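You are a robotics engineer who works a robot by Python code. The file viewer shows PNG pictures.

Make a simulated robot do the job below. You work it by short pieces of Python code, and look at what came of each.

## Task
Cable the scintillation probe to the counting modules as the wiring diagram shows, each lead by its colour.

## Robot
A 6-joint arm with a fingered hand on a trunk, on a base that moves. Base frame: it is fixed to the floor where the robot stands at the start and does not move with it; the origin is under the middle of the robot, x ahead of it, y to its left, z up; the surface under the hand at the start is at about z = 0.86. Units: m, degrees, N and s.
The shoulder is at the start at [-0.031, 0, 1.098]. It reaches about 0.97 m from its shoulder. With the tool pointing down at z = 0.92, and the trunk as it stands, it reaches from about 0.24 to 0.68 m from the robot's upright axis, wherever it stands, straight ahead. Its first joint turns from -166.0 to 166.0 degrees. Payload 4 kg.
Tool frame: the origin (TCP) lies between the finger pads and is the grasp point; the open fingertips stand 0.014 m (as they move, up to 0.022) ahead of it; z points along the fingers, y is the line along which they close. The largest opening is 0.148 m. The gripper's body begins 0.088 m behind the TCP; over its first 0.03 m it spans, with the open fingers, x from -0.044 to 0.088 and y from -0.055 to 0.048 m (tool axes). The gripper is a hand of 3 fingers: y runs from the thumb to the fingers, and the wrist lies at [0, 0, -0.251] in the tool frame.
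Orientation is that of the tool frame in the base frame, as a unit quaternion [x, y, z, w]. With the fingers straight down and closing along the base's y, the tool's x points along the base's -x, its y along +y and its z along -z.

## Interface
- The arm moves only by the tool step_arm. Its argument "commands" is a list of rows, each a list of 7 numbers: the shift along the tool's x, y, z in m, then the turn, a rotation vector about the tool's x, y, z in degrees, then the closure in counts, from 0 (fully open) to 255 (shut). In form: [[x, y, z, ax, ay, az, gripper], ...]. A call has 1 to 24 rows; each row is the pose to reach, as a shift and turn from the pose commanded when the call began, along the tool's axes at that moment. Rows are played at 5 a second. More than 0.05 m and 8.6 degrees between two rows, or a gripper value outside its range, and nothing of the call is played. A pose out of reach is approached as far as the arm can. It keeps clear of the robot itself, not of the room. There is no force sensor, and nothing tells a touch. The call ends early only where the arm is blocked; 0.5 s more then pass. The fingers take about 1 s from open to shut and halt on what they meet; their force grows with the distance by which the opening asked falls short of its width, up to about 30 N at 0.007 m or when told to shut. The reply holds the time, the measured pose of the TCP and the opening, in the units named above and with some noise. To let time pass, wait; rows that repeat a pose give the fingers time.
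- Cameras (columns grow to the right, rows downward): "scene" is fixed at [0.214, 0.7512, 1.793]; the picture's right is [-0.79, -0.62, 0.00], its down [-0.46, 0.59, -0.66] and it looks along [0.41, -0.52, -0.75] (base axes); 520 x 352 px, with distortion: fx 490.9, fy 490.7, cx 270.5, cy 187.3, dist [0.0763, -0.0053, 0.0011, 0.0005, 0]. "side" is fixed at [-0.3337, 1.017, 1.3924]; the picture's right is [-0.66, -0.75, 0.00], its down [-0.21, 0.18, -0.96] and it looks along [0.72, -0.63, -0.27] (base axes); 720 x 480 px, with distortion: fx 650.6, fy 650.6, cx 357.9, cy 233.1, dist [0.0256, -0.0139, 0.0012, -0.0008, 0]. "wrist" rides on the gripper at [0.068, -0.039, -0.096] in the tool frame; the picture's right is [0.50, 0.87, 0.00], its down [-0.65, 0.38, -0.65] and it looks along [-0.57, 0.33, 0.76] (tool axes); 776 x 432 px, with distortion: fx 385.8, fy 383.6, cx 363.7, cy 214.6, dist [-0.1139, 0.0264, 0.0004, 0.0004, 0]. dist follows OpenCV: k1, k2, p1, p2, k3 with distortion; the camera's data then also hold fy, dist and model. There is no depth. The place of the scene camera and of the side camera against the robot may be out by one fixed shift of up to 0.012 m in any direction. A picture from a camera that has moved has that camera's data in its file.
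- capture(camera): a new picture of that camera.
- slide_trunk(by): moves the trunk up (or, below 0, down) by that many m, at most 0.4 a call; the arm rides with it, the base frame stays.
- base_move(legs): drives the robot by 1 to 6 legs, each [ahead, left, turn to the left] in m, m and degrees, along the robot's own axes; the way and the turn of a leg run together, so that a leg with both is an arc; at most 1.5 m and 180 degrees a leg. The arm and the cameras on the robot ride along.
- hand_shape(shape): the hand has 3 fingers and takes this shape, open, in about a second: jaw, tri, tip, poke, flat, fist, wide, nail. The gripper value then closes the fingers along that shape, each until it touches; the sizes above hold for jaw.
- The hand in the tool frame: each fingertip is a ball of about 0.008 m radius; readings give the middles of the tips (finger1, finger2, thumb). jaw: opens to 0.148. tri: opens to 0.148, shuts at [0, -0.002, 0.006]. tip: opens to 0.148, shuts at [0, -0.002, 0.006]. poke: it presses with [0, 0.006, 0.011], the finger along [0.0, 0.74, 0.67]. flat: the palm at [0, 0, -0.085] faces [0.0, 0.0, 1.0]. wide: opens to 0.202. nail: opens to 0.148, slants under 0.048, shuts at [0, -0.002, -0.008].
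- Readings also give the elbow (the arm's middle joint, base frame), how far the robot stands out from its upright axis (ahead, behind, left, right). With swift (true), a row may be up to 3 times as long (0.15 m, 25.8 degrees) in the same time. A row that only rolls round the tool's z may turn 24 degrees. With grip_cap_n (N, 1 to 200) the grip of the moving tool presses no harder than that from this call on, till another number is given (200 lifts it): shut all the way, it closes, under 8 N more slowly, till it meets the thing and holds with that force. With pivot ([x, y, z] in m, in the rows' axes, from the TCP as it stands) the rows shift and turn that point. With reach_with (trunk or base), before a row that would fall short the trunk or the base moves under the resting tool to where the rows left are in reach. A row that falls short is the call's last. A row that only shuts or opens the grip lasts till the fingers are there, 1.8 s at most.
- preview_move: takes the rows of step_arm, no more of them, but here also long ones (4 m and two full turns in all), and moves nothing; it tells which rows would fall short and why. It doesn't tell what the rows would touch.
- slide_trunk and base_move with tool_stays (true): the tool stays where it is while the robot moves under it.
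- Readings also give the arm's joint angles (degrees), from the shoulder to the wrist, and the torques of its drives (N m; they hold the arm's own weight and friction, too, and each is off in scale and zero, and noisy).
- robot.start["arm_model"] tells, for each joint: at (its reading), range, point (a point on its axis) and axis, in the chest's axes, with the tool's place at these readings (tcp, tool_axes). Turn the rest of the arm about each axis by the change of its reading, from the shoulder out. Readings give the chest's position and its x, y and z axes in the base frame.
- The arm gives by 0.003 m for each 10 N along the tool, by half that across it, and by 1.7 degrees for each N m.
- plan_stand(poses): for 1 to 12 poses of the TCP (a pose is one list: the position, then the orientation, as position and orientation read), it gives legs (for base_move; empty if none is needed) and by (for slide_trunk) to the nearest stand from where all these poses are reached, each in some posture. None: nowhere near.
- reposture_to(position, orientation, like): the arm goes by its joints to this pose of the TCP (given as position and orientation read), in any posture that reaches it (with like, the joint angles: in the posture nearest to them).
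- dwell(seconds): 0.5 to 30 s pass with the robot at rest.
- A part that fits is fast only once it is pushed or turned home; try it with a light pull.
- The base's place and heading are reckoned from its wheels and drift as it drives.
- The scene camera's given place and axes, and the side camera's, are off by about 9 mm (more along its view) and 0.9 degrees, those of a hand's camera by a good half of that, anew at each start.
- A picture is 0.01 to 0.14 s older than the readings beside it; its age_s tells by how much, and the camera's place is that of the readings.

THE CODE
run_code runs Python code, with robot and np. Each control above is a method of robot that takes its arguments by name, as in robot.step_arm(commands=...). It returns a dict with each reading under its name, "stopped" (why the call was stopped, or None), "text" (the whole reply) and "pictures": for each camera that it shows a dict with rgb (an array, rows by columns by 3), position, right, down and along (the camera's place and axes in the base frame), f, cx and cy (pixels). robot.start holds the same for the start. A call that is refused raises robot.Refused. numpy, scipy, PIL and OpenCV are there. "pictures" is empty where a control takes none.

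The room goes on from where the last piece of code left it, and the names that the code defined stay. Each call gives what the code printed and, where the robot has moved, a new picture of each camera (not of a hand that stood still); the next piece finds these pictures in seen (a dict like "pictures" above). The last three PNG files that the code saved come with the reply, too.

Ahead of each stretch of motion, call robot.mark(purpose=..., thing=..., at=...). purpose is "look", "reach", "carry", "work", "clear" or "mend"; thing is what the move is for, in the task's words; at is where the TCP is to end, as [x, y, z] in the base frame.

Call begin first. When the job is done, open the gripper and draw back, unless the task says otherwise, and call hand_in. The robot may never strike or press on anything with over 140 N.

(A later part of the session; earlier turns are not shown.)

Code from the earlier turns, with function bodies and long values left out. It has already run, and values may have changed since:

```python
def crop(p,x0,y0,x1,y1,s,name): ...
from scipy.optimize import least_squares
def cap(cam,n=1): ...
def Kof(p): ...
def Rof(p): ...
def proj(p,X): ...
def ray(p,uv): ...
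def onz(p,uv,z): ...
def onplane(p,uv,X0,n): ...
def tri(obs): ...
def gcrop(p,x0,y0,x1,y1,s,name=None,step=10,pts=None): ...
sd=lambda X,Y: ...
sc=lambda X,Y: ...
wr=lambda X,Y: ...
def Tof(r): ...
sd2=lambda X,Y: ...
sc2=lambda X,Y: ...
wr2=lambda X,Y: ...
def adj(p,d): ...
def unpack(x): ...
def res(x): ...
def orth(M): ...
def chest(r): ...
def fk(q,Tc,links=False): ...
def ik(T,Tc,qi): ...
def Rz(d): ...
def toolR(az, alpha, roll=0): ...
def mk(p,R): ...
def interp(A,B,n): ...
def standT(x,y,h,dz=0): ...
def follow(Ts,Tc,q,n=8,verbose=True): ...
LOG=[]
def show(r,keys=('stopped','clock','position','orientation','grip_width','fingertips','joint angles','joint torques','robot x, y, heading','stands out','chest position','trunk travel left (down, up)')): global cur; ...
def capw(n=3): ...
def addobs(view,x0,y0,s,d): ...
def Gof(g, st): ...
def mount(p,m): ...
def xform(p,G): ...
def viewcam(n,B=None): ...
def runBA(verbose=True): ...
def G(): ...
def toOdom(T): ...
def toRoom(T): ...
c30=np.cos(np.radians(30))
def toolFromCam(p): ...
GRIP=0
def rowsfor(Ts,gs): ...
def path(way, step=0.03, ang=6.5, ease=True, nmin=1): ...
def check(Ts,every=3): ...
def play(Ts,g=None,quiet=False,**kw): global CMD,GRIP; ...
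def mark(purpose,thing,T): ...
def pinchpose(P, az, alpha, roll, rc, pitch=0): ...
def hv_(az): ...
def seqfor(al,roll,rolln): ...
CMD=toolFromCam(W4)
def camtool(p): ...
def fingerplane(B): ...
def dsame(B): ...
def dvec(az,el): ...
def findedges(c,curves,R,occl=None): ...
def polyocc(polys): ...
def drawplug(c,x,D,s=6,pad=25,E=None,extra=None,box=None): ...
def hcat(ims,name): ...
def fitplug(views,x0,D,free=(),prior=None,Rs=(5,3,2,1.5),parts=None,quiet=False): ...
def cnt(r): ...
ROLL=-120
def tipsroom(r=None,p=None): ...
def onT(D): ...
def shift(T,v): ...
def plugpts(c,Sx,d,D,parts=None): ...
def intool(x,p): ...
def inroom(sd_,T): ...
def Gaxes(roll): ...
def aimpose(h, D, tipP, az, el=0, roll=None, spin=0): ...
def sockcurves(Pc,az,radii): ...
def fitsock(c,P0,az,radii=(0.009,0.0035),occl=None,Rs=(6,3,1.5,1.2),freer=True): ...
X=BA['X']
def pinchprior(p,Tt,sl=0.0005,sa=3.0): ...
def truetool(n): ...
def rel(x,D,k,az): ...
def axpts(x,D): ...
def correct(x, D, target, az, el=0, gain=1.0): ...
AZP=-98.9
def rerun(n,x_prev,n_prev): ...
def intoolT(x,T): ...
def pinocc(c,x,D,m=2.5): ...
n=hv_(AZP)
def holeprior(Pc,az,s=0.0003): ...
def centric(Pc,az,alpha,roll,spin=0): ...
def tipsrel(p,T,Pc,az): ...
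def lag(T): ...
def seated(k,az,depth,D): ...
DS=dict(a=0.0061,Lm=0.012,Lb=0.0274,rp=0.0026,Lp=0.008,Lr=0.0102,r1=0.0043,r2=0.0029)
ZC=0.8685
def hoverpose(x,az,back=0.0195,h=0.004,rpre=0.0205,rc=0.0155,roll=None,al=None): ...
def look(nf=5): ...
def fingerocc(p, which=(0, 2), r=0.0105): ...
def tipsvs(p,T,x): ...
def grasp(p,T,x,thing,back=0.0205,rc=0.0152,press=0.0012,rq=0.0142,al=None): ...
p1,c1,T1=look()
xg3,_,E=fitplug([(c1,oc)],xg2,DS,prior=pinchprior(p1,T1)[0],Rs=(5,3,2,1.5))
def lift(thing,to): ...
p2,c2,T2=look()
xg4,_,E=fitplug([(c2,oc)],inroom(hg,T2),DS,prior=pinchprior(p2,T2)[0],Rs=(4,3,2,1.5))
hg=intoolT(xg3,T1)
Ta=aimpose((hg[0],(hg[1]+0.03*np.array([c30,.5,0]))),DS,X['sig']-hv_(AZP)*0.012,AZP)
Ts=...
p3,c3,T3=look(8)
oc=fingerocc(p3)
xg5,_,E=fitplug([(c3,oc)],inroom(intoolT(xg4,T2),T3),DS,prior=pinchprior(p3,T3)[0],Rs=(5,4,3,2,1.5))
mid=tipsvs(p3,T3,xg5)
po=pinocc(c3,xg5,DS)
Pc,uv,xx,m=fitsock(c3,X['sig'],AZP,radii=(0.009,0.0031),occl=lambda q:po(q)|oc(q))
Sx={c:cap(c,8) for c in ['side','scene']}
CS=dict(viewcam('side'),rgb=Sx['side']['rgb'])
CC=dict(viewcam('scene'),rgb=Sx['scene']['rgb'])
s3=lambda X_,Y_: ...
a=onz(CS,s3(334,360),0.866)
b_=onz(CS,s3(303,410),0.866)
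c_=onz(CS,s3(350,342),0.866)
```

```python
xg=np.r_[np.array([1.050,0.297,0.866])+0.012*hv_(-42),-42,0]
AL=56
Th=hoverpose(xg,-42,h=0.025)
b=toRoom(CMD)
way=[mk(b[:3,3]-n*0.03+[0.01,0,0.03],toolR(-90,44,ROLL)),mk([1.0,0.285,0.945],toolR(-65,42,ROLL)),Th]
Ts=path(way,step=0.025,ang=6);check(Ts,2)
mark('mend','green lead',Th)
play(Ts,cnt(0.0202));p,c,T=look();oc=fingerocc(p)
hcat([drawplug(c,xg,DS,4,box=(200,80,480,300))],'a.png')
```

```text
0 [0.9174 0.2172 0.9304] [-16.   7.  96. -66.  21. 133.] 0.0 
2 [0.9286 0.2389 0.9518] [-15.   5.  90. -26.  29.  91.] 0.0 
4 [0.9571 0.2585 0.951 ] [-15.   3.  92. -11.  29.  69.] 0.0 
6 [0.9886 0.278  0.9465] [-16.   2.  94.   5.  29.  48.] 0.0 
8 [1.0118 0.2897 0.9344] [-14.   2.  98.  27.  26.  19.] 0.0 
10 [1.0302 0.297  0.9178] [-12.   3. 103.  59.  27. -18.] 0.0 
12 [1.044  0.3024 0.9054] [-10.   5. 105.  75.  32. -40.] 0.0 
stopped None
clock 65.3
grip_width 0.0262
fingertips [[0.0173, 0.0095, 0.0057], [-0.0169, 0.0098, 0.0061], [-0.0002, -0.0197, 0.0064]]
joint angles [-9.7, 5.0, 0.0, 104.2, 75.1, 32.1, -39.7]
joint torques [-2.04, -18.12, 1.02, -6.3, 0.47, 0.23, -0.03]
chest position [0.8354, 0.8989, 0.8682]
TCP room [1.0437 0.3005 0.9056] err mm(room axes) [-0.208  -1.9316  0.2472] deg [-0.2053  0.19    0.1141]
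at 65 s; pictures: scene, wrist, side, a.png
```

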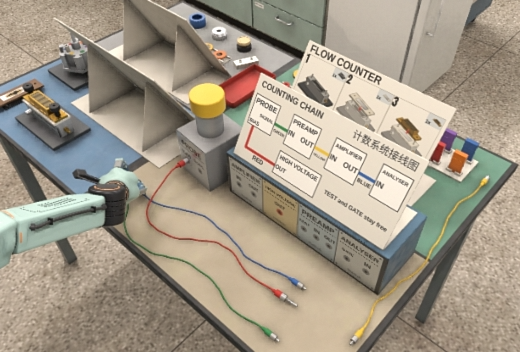

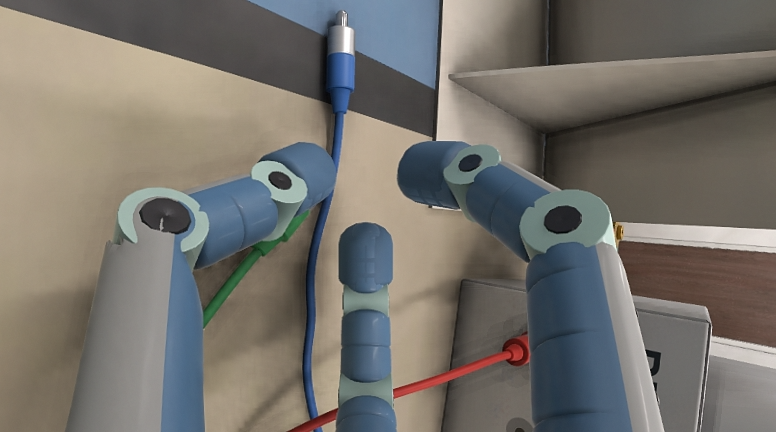

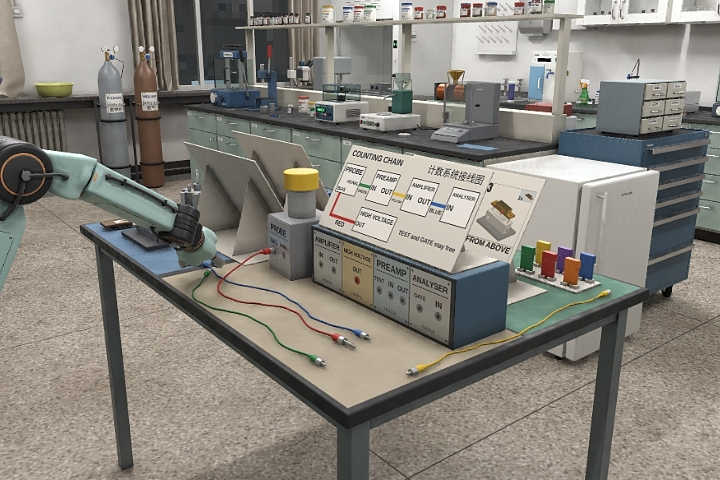

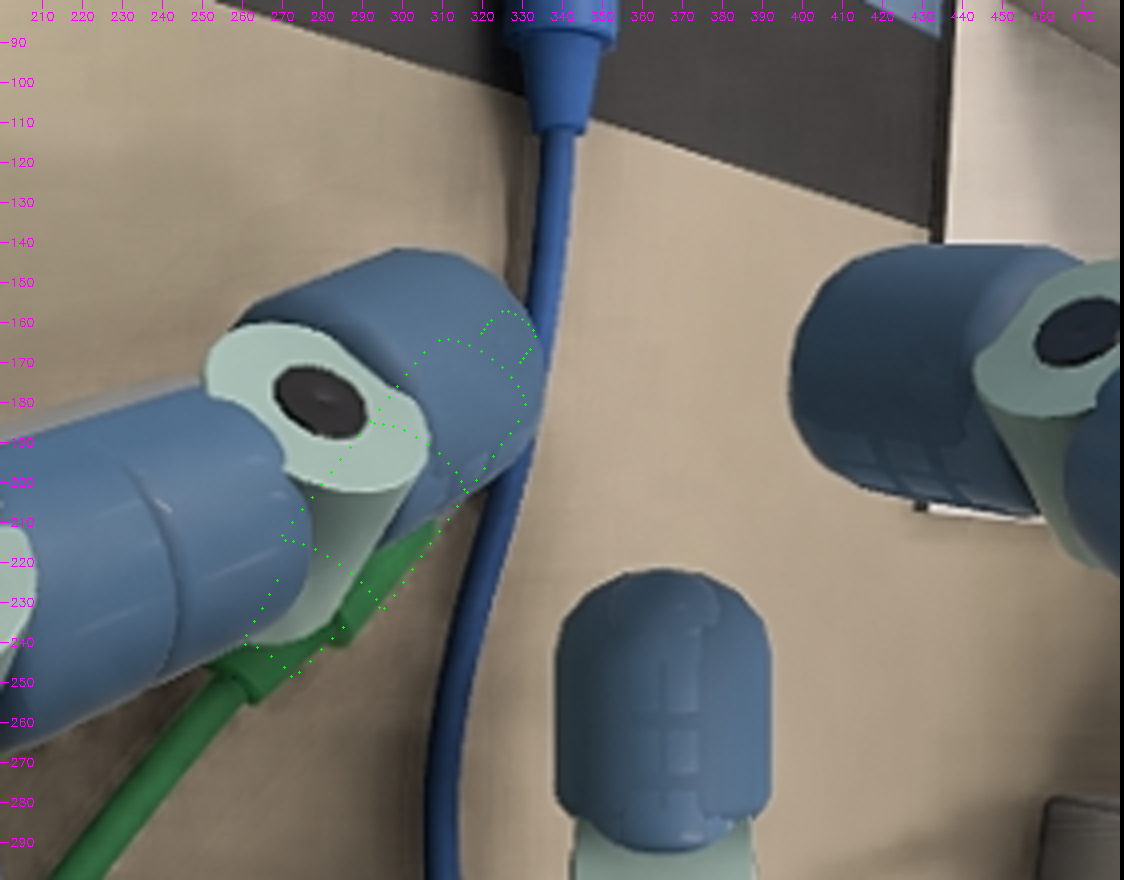

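```python
d=hv_(-42);rend=onz(c,(257.5,250.5),0.866);print(rend)
xg,_,E=fitplug([(c,oc)],np.r_[rend+d*0.0376,-42,0],DS,prior=lambda x:[(x[2]-0.8658)/0.0003,x[4]/0.3],parts=('col','relief','rear','rend'),Rs=(4,3,2,1.5))
BL=np.array([onz(c,q,0.8622) for q in [(339,115),(337,145),(333,175),(325,205),(318,230),(312,260),(310,290),(309,340),(310,390)]]);print(BL[:,:2])
d=hv_(xg[3]);lat=np.array([-d[1],d[0],0]);print('blue in plug frame (along from shoulder, left) mm');print(np.round(np.c_[(BL-xg[:3])@d,(BL-xg[:3])@lat]*1e3,1))
print(proj(CS,axpts(xg,DS)))
hcat([drawplug(c,xg,DS,5,box=(220,150,380,300)),gcrop(CS,195,255,225,285,25,pts=proj(CS,axpts(xg,DS)),step=5)],'a.png')
```

```text
[1.0293 0.3179 0.866 ]
fit [1.056  0.291  0.8658] [-44.46  -0.04] {} n 29 med 0.09 sd [0.15 0.24 0.29] [0.4 0.3]
[[1.087  0.2745]
 [1.0732 0.2754]
 [1.0595 0.2774]
 [1.046  0.2819]
 [1.035  0.2857]
 [1.0221 0.2888]
 [1.0089 0.2898]
 [0.9864 0.2903]
 [0.9625 0.2897]]
blue in plug frame (along from shoulder, left) mm
[[ 33.7   9.9]
 [ 23.2   0.9]
 [ 12.   -7.2]
 [ -0.8 -13.5]
 [-11.3 -18.5]
 [-22.8 -25.3]
 [-32.8 -33.8]
 [-49.2 -49.3]
 [-65.9 -66.4]]
[[209.5029 268.8387]
 [209.0597 269.3743]
 [208.6143 269.9124]
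 [205.5044 273.6696]
 [204.3196 275.1009]]
at 65 s; pictures: a.png
```

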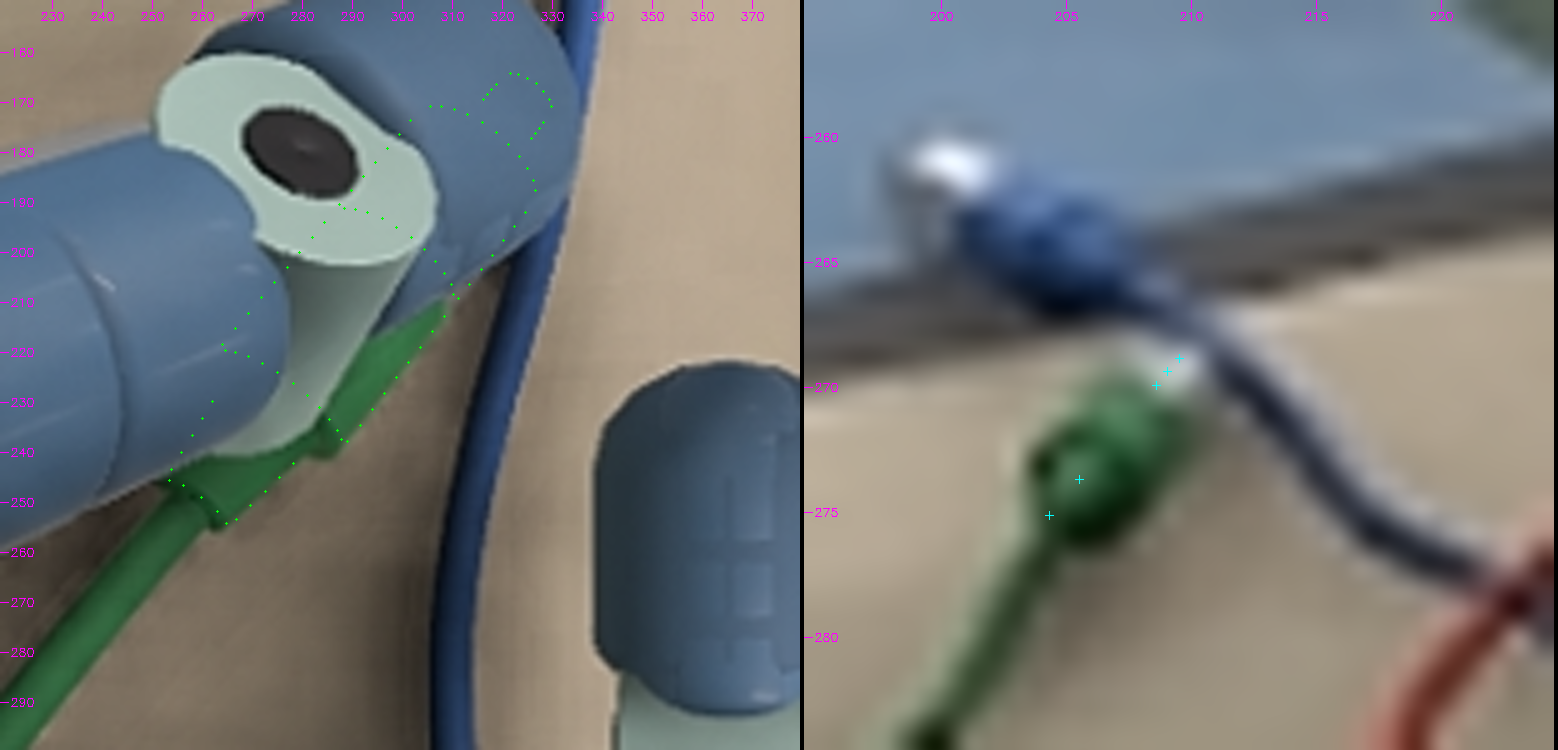

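```python
Th=hoverpose(xg,xg[3],h=0.005,back=0.0205,rpre=0.0185)
err=T[:3,3]-toRoom(CMD)[:3,3];print(err*1e3)
Th=shift(Th,-err+lat*0.001)
play(path([Th],step=0.01),cnt(0.0185));p,c,T=look();oc=fingerocc(p)
xg2,_,E=fitplug([(c,oc)],xg,DS,prior=lambda x:[(x[2]-0.8658)/0.0003,x[4]/0.3],Rs=(5,4,3,2,1.5));tipsvs(p,T,xg2)
hcat([drawplug(c,xg2,DS,6,box=(280,130,440,290))],'a.png')
```

```text
[ 1.1807 -0.6706  0.4783]
stopped None
clock 66.7
grip_width 0.0199
fingertips [[0.0148, 0.0091, 0.0064], [-0.0141, 0.0095, 0.0053], [0.0006, -0.0181, 0.006]]
joint angles [-10.1, 5.2, 0.0, 107.9, 82.6, 29.0, -46.5]
joint torques [-2.12, -18.34, 0.97, -6.05, 0.55, 0.22, -0.05]
chest position [0.8355, 0.8988, 0.8682]
TCP room [1.041  0.3034 0.8845] err mm(room axes) [ 0.5201 -3.7889  0.4546] deg [-0.1697  0.1698  0.2948]
fit [1.0551 0.292  0.8648] [-46.37  -0.91] {} n 77 med 0.29 sd [0.04 0.22 0.2 ] [0.17 0.21]
pinch along -20.1 lat 0.7 height over contact 5.3 (each [5.9 4.8]) spread 31.3
at 67 s; pictures: scene, wrist, side, a.png
```

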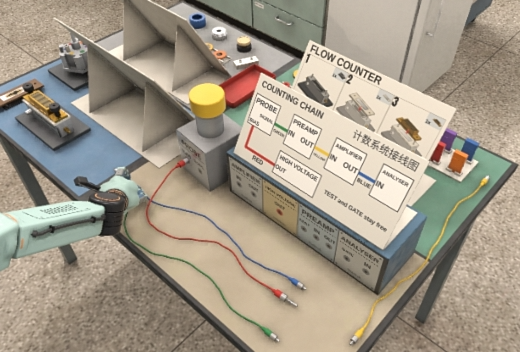

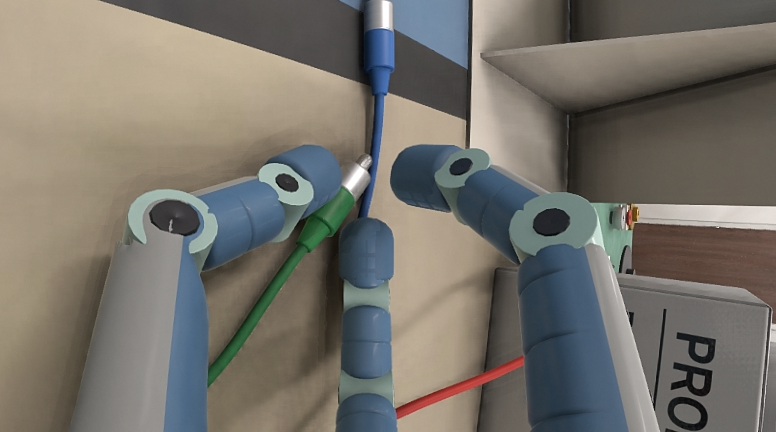

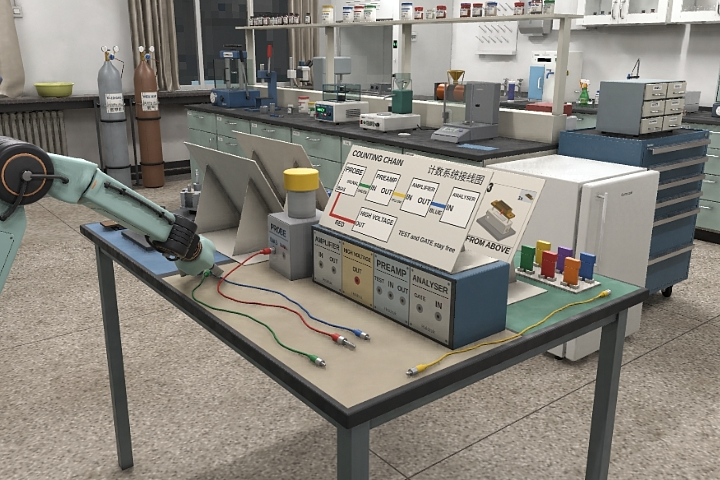

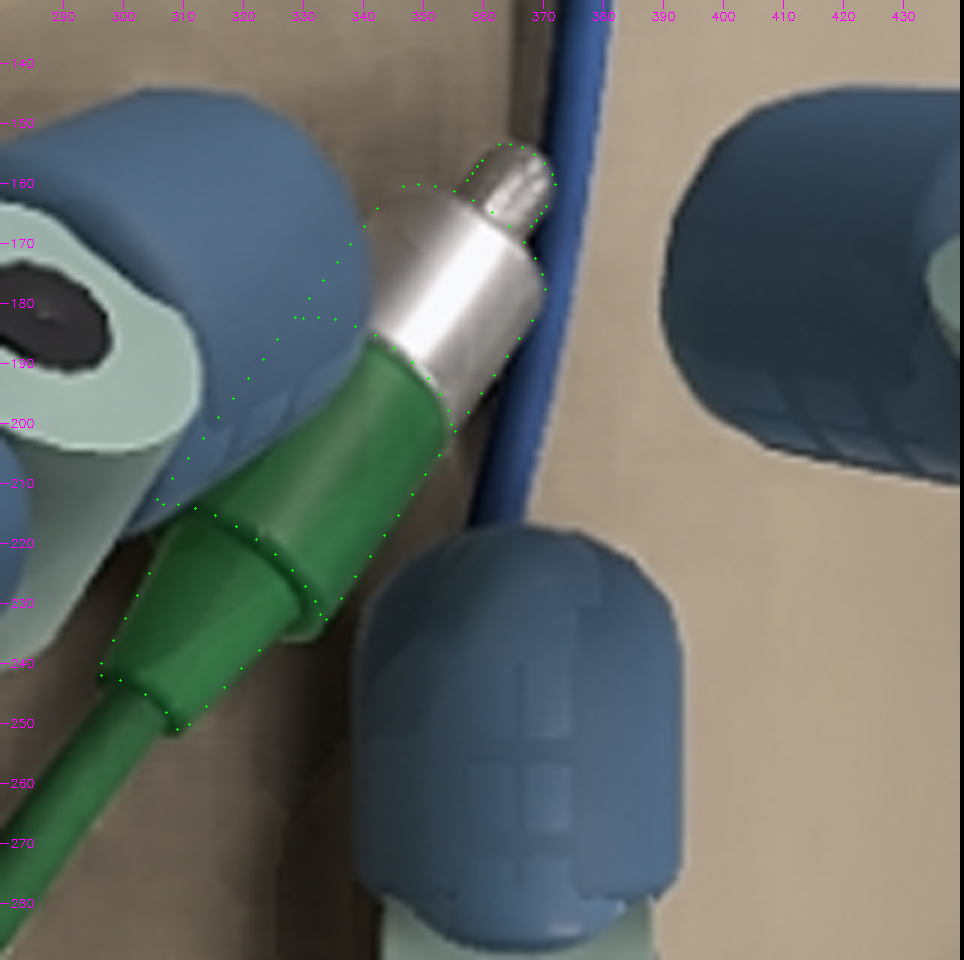

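```python
def grasp(p,T,x,thing,back=0.0205,rc=0.0150,press=0.0,rq=0.012,al=None,cap=4):
    al=np.radians(al or AL);mid=tipsvs(p,T,x);d=dvec(x[3],0);lat=np.array([-d[1],d[0],0])
    lo=[1,2] if ROLL==-120 else [0,1];tp=np.array(p['tips'])[lo];rn=np.linalg.norm(tp[0]-tp[1])/2/c30
    fin=mid+0.5*(rn-rc)*(np.cos(al)*d+np.sin(al)*np.array([0,0,1.]))
    tgt=x[:3]-back*d;tgt[2]=ZC-press;dl=tgt-fin;Tg=shift(toRoom(CMD),dl);print('move',dl*1000)
    mark('reach',thing,Tg)
    play([toOdom(shift(Tg,[0,0,z])) for z in (0.003,0.0008,0,0,0)],[GRIP,GRIP,GRIP,cnt(rq),cnt(rq)],grip_cap_n=cap)
xg2,_,E=fitplug([(c,oc)],xg2,{**DS,'a':0.0059},prior=lambda x:[(x[2]-0.8656)/0.0001,x[4]/0.1],Rs=(2,1.5),free=('a','Lb','Lp','Lr','Lm'))
print(_)
grasp(p,T,xg2,'green lead')
p1,c1,T1=look();oc=fingerocc(p1)
xg3,_,E=fitplug([(c1,oc)],xg2,DS,prior=pinchprior(p1,T1)[0],Rs=(5,3,2,1.5));mid=tipsvs(p1,T1,xg3)
hcat([drawplug(c1,xg3,DS,6,box=(280,130,440,290))],'a.png')
```

```text
fit [1.0549 0.2933 0.8656] [-45.66  -0.03] {'a': 6.17, 'Lb': 26.36, 'Lp': 8.35, 'Lr': 9.85, 'Lm': 11.53} n 83 med 0.16 sd [0.06 0.13 0.1 ] [0.14 0.1 ]
{'a': np.float64(0.006172178699757838), 'Lm': np.float64(0.011525911334320023), 'Lb': np.float64(0.026356971421415812), 'rp': 0.0026, 'Lp': np.float64(0.008352739397997007), 'Lr': np.float64(0.009850323605488891), 'r1': 0.0043, 'r2': 0.0029}
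pinch along -19.0 lat 0.3 height over contact 5.3 (each [5.9 4.8]) spread 31.3
move [-1.8775  1.5049 -6.613 ]
stopped None
clock 68.5
grip_width 0.0125
fingertips [[0.0078, 0.0038, 0.0031], [-0.0111, 0.0073, 0.0052], [-0.0002, -0.0133, 0.0039]]
joint angles [-9.9, 5.4, 0.0, 108.9, 84.7, 29.1, -49.0]
joint torques [-1.9, -17.07, 0.99, -6.06, 0.5, 0.17, -0.06]
chest position [0.8355, 0.8988, 0.8682]
TCP room [1.0373 0.3075 0.8771] err mm(room axes) [-1.32   -1.1804 -0.3324] deg [-0.2697  0.1851  0.2528]
fit [1.0551 0.2918 0.8652] [-44.26  -0.35] {} n 56 med 0.23 sd [0.06 0.32 0.29] [0.29 0.34]
pinch along -22.2 lat 0.6 height over contact 0.3 (each [0.2 0.3]) spread 23.3
at 68 s; pictures: scene, wrist, side, a.png
```

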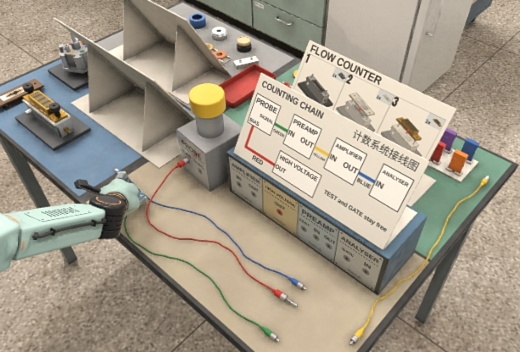

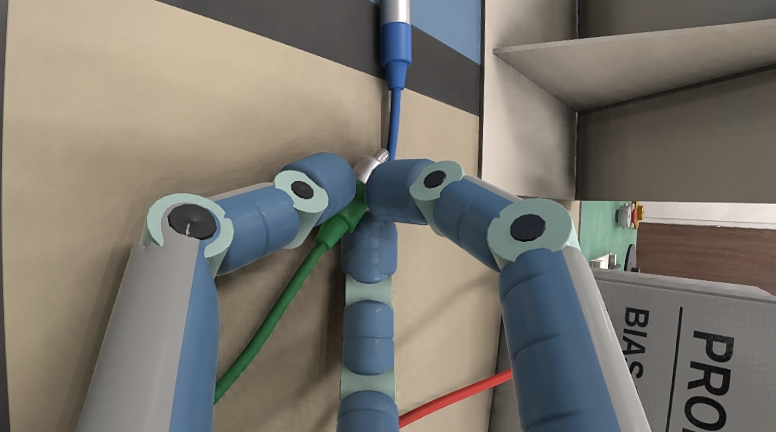

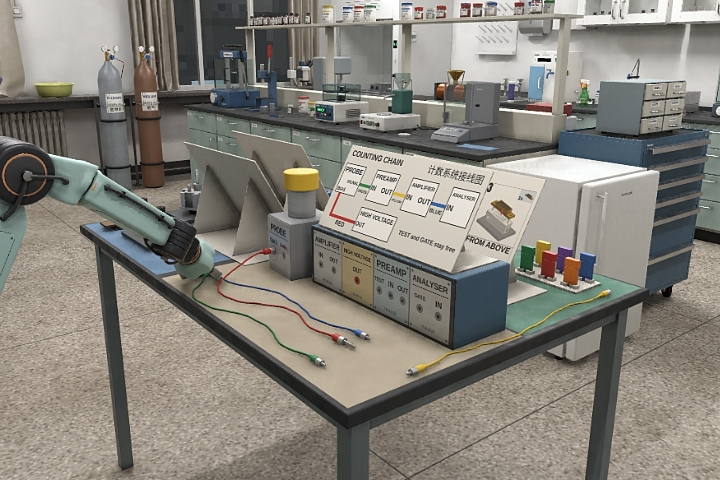

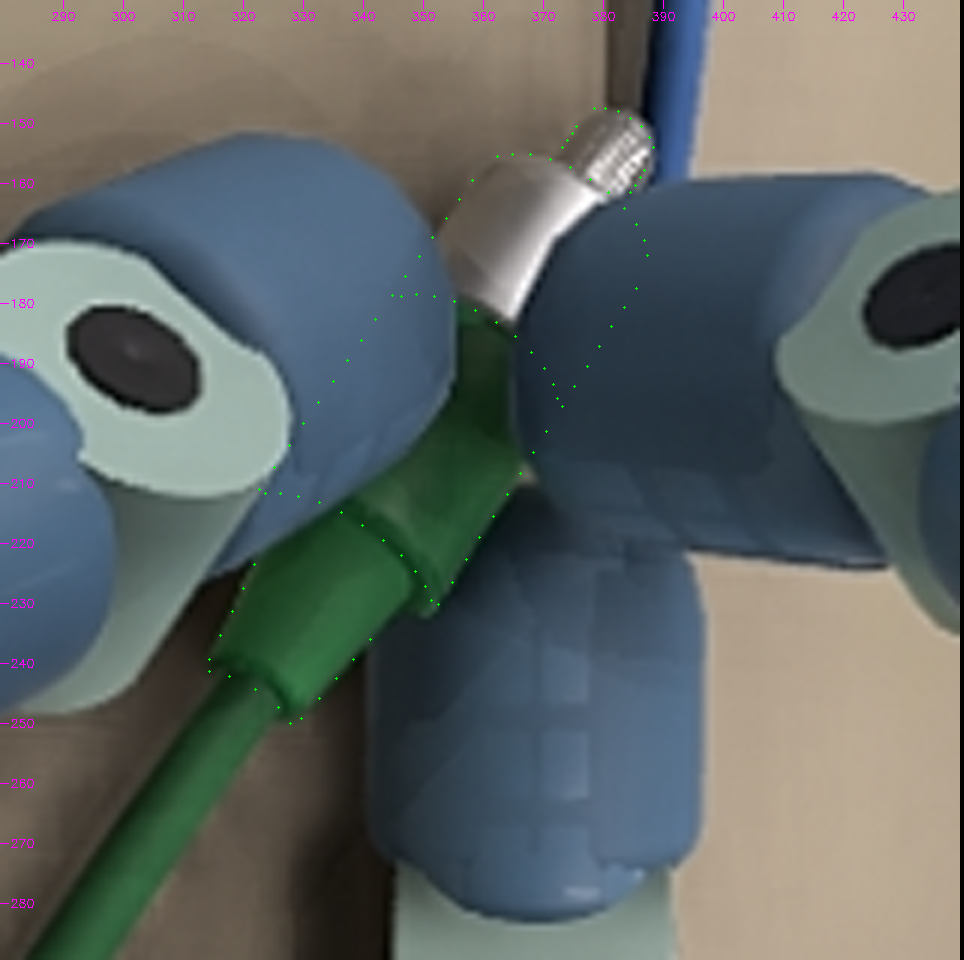

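```python
hg=intoolT(xg3,T1);d=hv_(xg3[3]);Pn=xg3[:3]-0.0215*d
def moveplug(x,back,Pto,az):
    d=hv_(x[3]);P=x[:3]-back*d;R=Rz(az-x[3]);return mk(np.array(Pto)-R@P,R)@toRoom(CMD)
Tr=moveplug(xg3,0.0215,[1.046,0.2818,xg3[2]+0.009],-18)
mark('mend','green lead',Tr)
b=toRoom(CMD);Ts=[toOdom(shift(b,[0,0,0.004]))]+[toOdom(T_) for T_ in interp(shift(b,[0,0,0.009]),Tr,6)]
play(Ts);p2,c2,T2=look();oc=fingerocc(p2)
xg4,_,E=fitplug([(c2,oc)],inroom(hg,T2),DS,prior=pinchprior(p2,T2)[0],Rs=(4,3,2,1.5));mid=tipsvs(p2,T2,xg4);print('offset',(mid[2]-(xg4[2]-np.sin(np.radians(xg4[4]))*0.021))*1e3)
hcat([drawplug(c2,xg4,DS,5,box=(280,80,440,300),extra=proj(c2,BL)),gcrop(c1,280,80,440,300,5)],'a.png')
```

```text
stopped None
clock 70.4
grip_width 0.011
fingertips [[0.0067, 0.004, 0.004], [-0.0109, 0.0076, 0.0055], [0.0001, -0.0138, 0.0058]]
joint angles [-3.2, 18.8, 0.0, 85.0, 64.5, 59.2, -45.1]
joint torques [-1.79, -22.66, 1.12, -6.07, 0.87, 0.14, -0.1]
chest position [0.8355, 0.8989, 0.8682]
TCP room [1.0428 0.2811 0.8861] err mm(room axes) [-1.385  -1.8146 -0.3324] deg [-0.2299  0.2231 -0.1806]
fit [1.0654 0.2729 0.8734] [-19.02  -0.9 ] {} n 58 med 0.19 sd [0.18 0.29 0.3 ] [0.28 0.33]
pinch along -21.8 lat 1.2 height over contact 9.5 (each [10.1  8.9]) spread 24.1
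offset 4.271203700824899
at 70 s; pictures: scene, wrist, side, a.png
```

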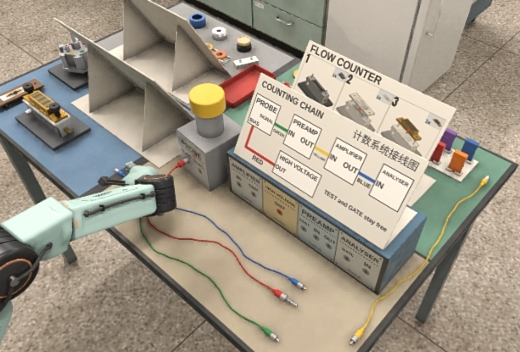

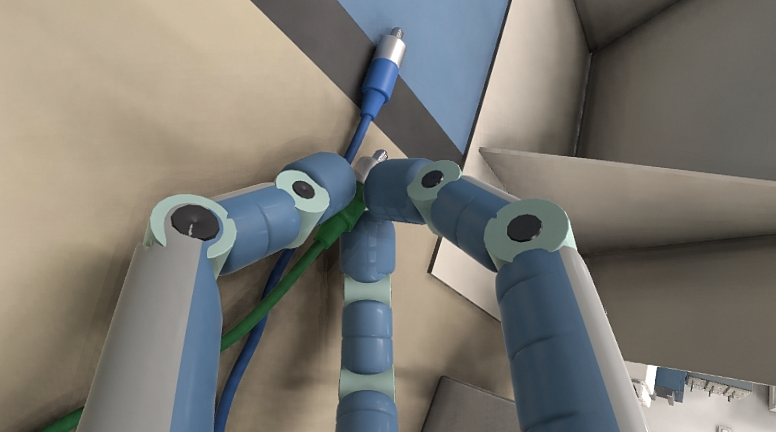

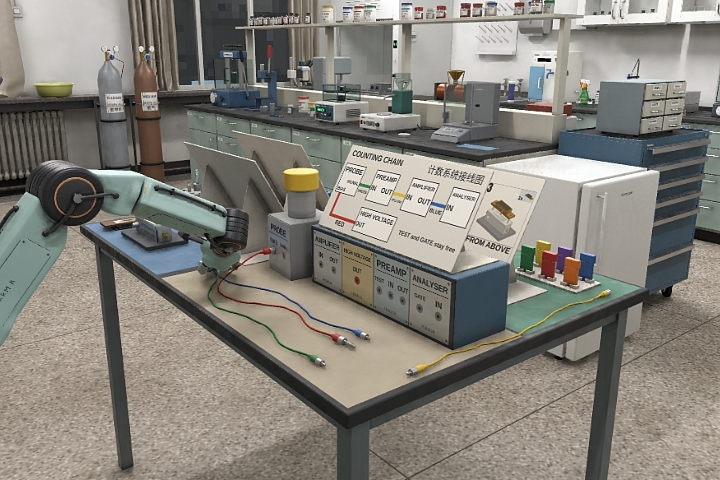

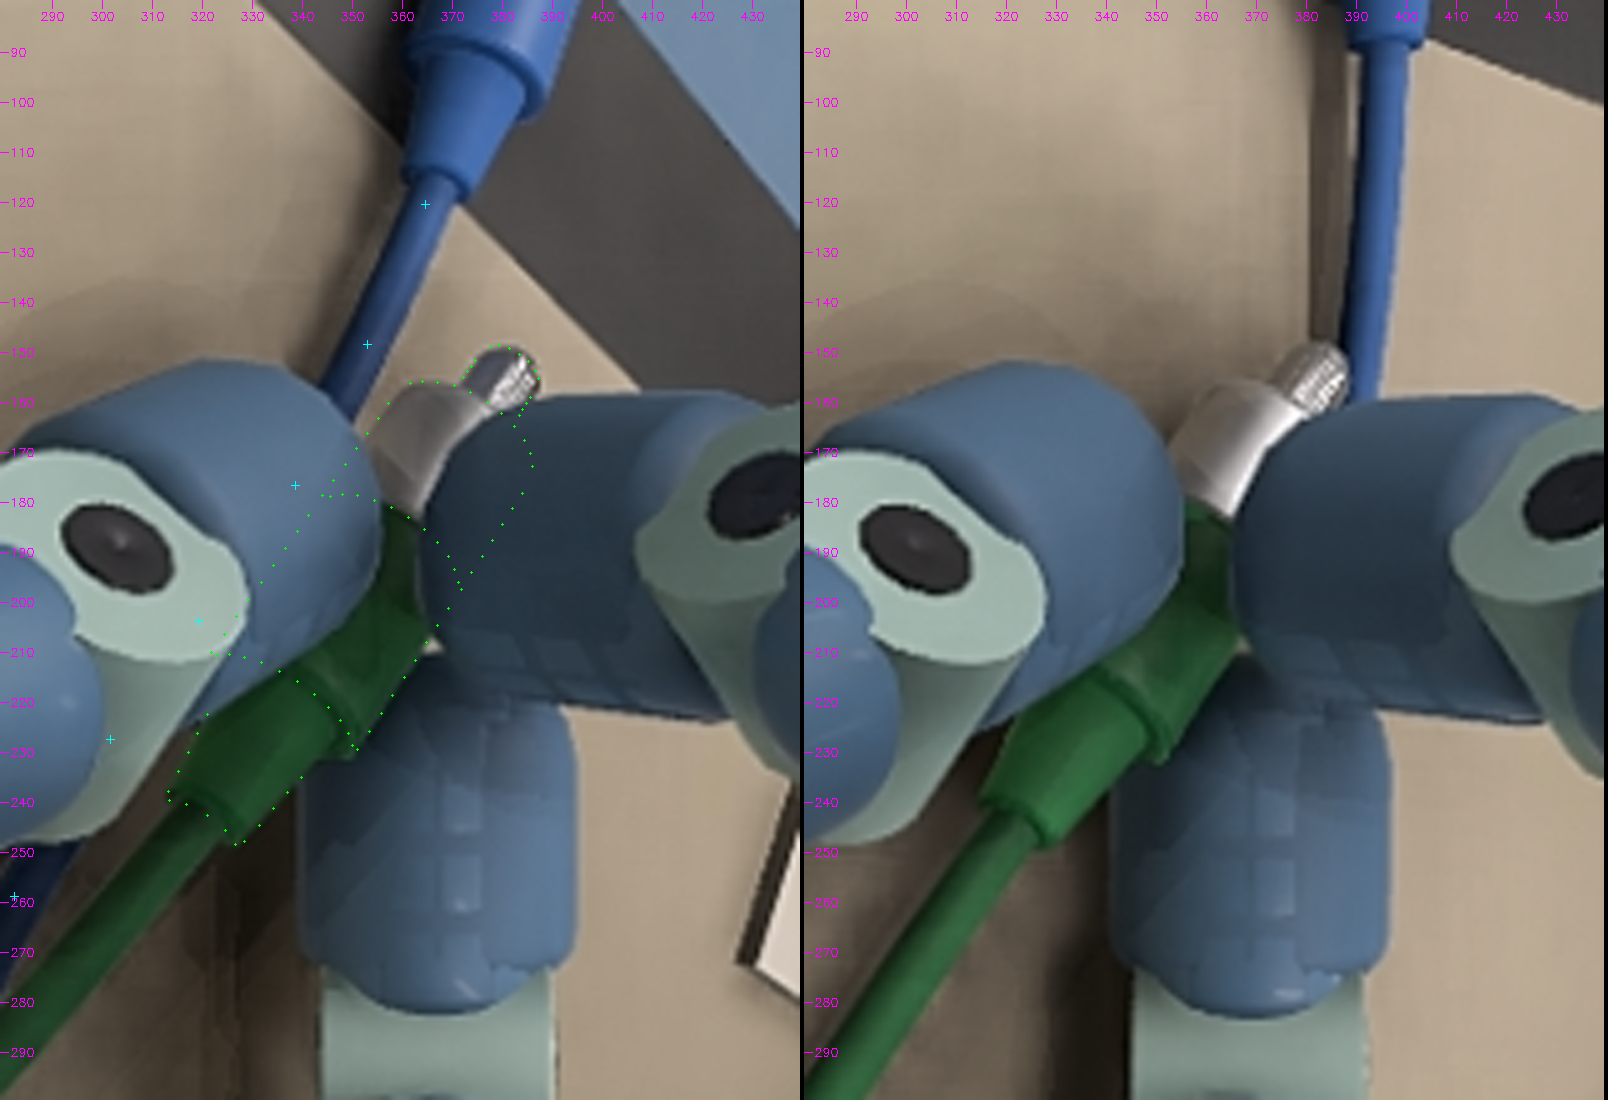

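```python
hg=intoolT(xg4,T2)
Tr=moveplug(xg4,0.0215,[1.0455,0.2826,xg4[2]+0.0003],-14)
mark('mend','green lead',shift(Tr,[0,0,-0.0105]))
play([toOdom(shift(Tr,[0,0,-z])) for z in (0.001,0.004,0.0065,0.0085,0.0105,0.0105)]);p3,c3,T3=look();oc=fingerocc(p3)
xg5,_,E=fitplug([(c3,oc)],inroom(hg,T3)+[0,0,0.003,0,0],DS,prior=pinchprior(p3,T3)[0],Rs=(6,4,3,2,1.5));mid=tipsvs(p3,T3,xg5);print('offset',(mid[2]-(xg5[2]-np.sin(np.radians(xg5[4]))*0.021))*1e3)
hcat([drawplug(c3,xg5,DS,5,box=(280,80,440,300),extra=proj(c3,BL)),gcrop(c2,280,80,440,300,5)],'a.png')
```

```text
stopped None
clock 71.6
grip_width 0.0107
fingertips [[0.0077, 0.0037, 0.004], [-0.0091, 0.0098, 0.0049], [0.0001, -0.0138, 0.0058]]
joint angles [-2.7, 21.5, 0.0, 81.9, 63.1, 63.6, -47.1]
joint torques [-1.02, -20.29, 0.99, -4.78, 0.09, -0.05, -0.07]
chest position [0.8354, 0.8991, 0.8682]
TCP room [1.0453 0.283  0.8775] err mm(room axes) [ 0.8142 -2.612   1.2676] deg [-0.4307  0.1403 -0.2393]
fit [1.0681 0.277  0.8648] [-15.01  -8.05] {} n 47 med 0.22 sd [0.26 0.34 0.38] [0.29 0.29]
pinch along -21.8 lat 1.0 height over contact 1.1 (each [ 3.  -0.8]) spread 25.3
offset 1.9102773581041177
at 72 s; pictures: scene, wrist, side, a.png
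```

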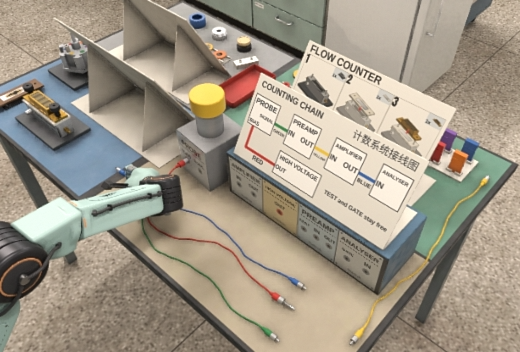

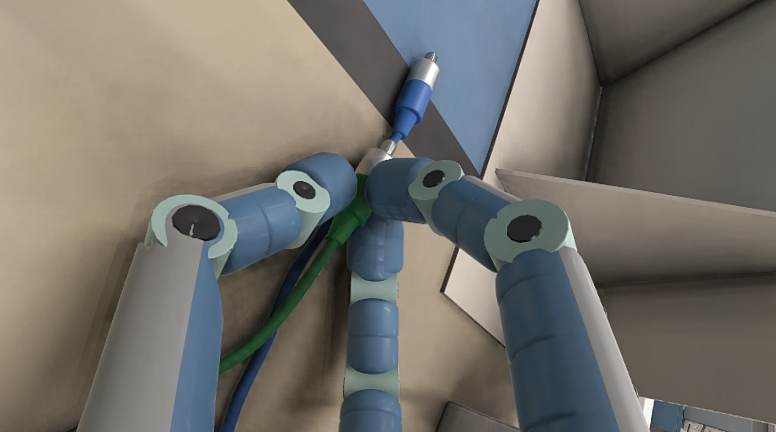

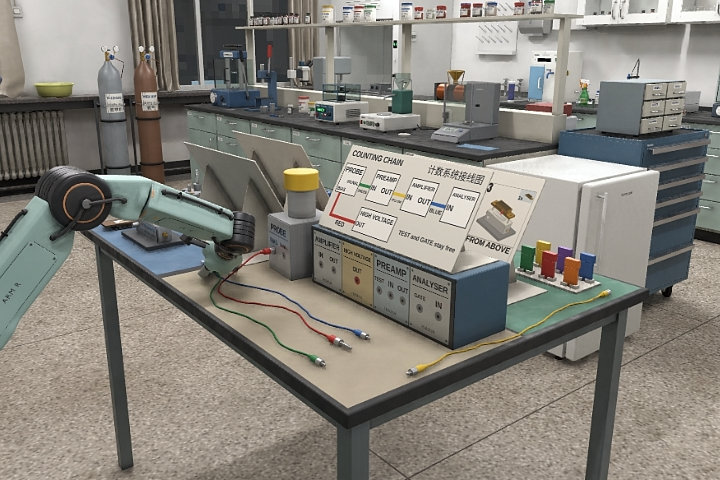

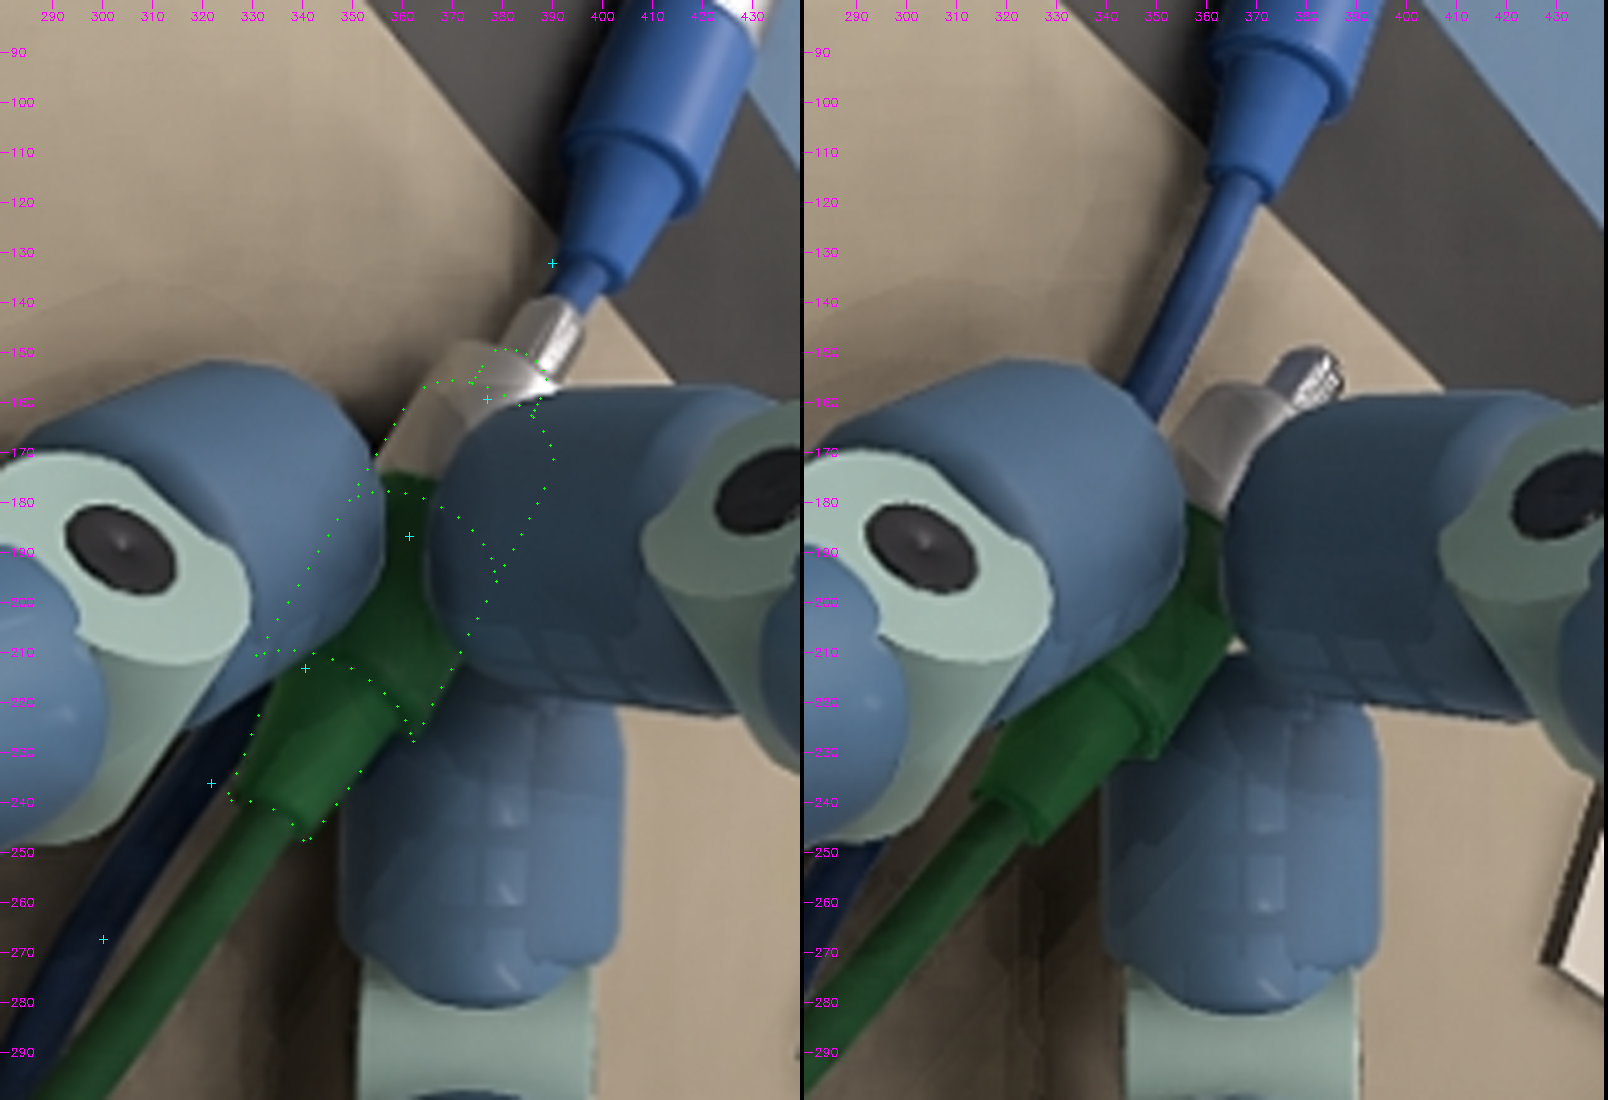

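```python
def initfromtip(c,uvtip,uvrend,x0,D,prior):
    # pose from two clicked axis points (end of the pin, end of the relief) plus the pinch
    def f(x):
        d=dvec(x[3],x[4]);q=proj(c,[x[:3]+d*D['Lp'],x[:3]-d*(D['Lb']+D['Lr'])]);return np.r_[(q[0]-uvtip),(q[1]-uvrend),prior(x),(x-x0)/np.array([.02,.02,.02,30,30])]
    return least_squares(f,x0,x_scale=[1e-3]*3+[1,1]).x
def crosssec(p,T,x):
    d=dvec(x[3],x[4]);l=np.cross([0,0,1.],d);l/=np.linalg.norm(l);w=np.cross(d,l);tp=np.array(p['tips'])@T[:3,:3].T+T[:3,3]-x[:3]
    A=[]
    for nm,t in zip(('f1','f2','th'),tp):
        A.append(np.degrees(np.arctan2(t@w,t@l)));print(nm,'along %.1f left %.1f up %.1f radial %.1f ang %.0f'%(t@d*1e3,t@l*1e3,t@w*1e3,np.hypot(t@l,t@w)*1e3,A[-1]))
xi=initfromtip(c3,(389.5,144.5),(333,244.5),xg5,DS,pinchprior(p3,T3)[0]);print(xi)
xg5,_,E=fitplug([(c3,oc)],xi,DS,prior=pinchprior(p3,T3)[0],Rs=(3,2,1.5));crosssec(p3,T3,xg5);print('before');crosssec(p2,T2,xg4)
hcat([drawplug(c3,xg5,DS,6,box=(300,120,430,270))],'a.png')
```

```text
[ 1.0697  0.2798  0.869  -9.615  -1.0461]
fit [1.07   0.2796 0.8687] [-9.02 -0.24] {} n 59 med 0.28 sd [0.21 0.25 0.27] [0.31 0.35]
f1 along -16.7 left 1.1 up 12.7 radial 12.8 ang 85
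f2 along -23.3 left -12.1 up 2.7 radial 12.4 ang 167
th along -22.8 left 12.9 up -1.1 radial 13.0 ang -5
before
f1 along -15.6 left 1.2 up 16.9 radial 17.0 ang 86
f2 along -21.5 left -10.8 up 4.9 radial 11.9 ang 156
th along -22.2 left 13.2 up 3.6 radial 13.7 ang 15
at 72 s; pictures: a.png
```

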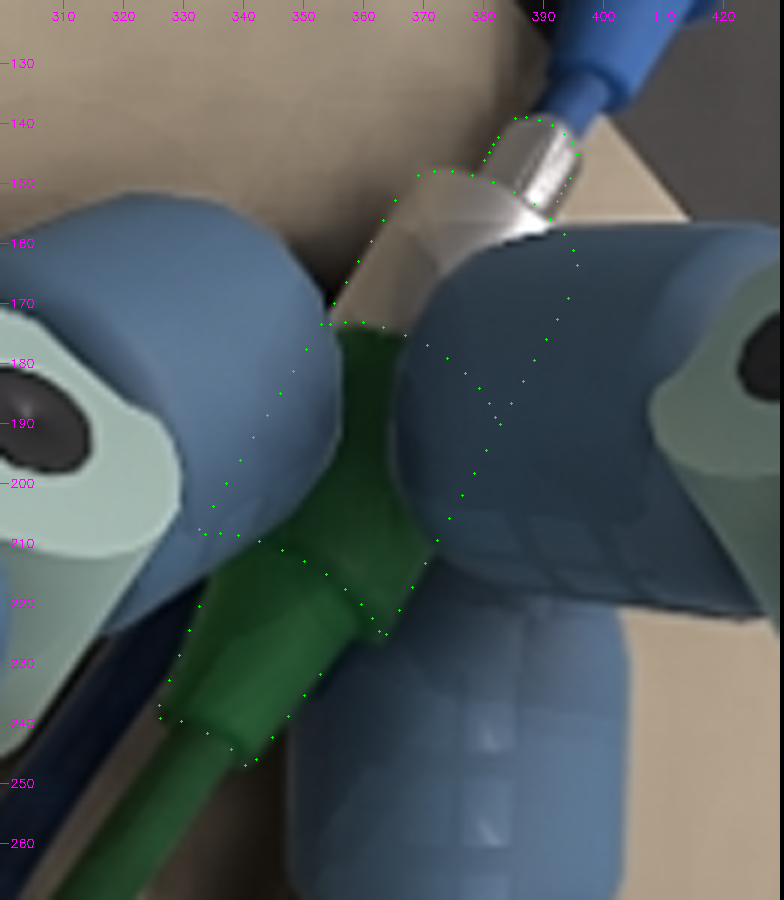

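```python
hg=intoolT(xg5,T3)
Ta=aimpose((hg[0]+np.array([-.0008,-.0005,0]),hg[1]),DS,X['sig']-hv_(AZP)*0.012,AZP)
b=toRoom(CMD)
Ts=[toOdom(shift(b,[0,0,z])) for z in (0.004,0.011)];C0_=CMD;CMD=Ts[-1]
Ts+=path([shift(b,[-0.005,0,0.04]),mk([1.0,0.275,0.958],toolR(-45,44,ROLL)),mk([0.945,0.25,0.968],toolR(-75,38,ROLL)),shift(Ta,-hv_(AZP)*0.012+[0,0,0.012]),Ta],step=0.022,ang=5.5);CMD=C0_;check(Ts,3)
mark('carry','green lead',Ta)
play(Ts[:10]);p4,c4_,T4=look();oc=fingerocc(p4)
xg6,_,E=fitplug([(c4_,oc)],inroom(hg,T4)+[0,0,-0.001,0,0],DS,prior=pinchprior(p4,T4)[0],Rs=(6,4,3,2,1.5));crosssec(p4,T4,xg6)
hcat([drawplug(c4_,xg6,DS,6,box=(300,120,430,270))],'a.png')
```

```text
0 [1.0444 0.2856 0.8802] [ -3.  21.  82.  63.  64. -47.] 0.0 
3 [1.0379 0.2851 0.917 ] [ -2.  19.  79.  61.  67. -42.] 0.0 
6 [1.0208 0.2806 0.936 ] [ -4.  12.  85.  54.  54. -27.] 0.0 
9 [1.0023 0.2754 0.9548] [-7.  7. 86. 40. 45. -4.] 0.0 
12 [0.9756 0.2639 0.9624] [-9.  5. 86. 23. 39. 22.] 0.0 
15 [0.9479 0.2511 0.9666] [-12.   6.  82.   3.  40.  51.] 0.0 
18 [0.9335 0.24   0.9535] [-15.   5.  91. -24.  27.  85.] 0.0 
21 [0.9212 0.2292 0.938 ] [-19.   6.  96. -68.  27. 137.] 0.0 
23 [0.9165 0.2149 0.9225] [-19.   9.  96. -76.  28. 148.] 0.0 
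stopped None
clock 74.7
grip_width 0.0099
fingertips [[0.0058, 0.0035, 0.004], [-0.0097, 0.0079, 0.0058], [0.0001, -0.0138, 0.0058]]
joint angles [-7.1, 7.0, 0.0, 85.7, 40.1, 45.0, -4.2]
joint torques [-1.56, -19.62, 0.92, -6.44, 0.64, -0.28, -0.1]
chest position [0.8355, 0.8988, 0.8682]
TCP room [1.0013 0.2756 0.9564] err mm(room axes) [-0.9969  0.141   1.5727] deg [0.011  0.3258 0.102 ]
fit [1.0201 0.2595 0.94  ] [-40.84  -9.35] {} n 61 med 0.19 sd [0.05 0.27 0.31] [0.27 0.33]
f1 along -17.1 left 0.2 up 13.3 radial 13.3 ang 89
f2 along -22.6 left -11.0 up 3.0 radial 11.4 ang 165
th along -23.1 left 12.7 up 1.4 radial 12.8 ang 6
at 75 s; pictures: scene, wrist, side, a.png
```

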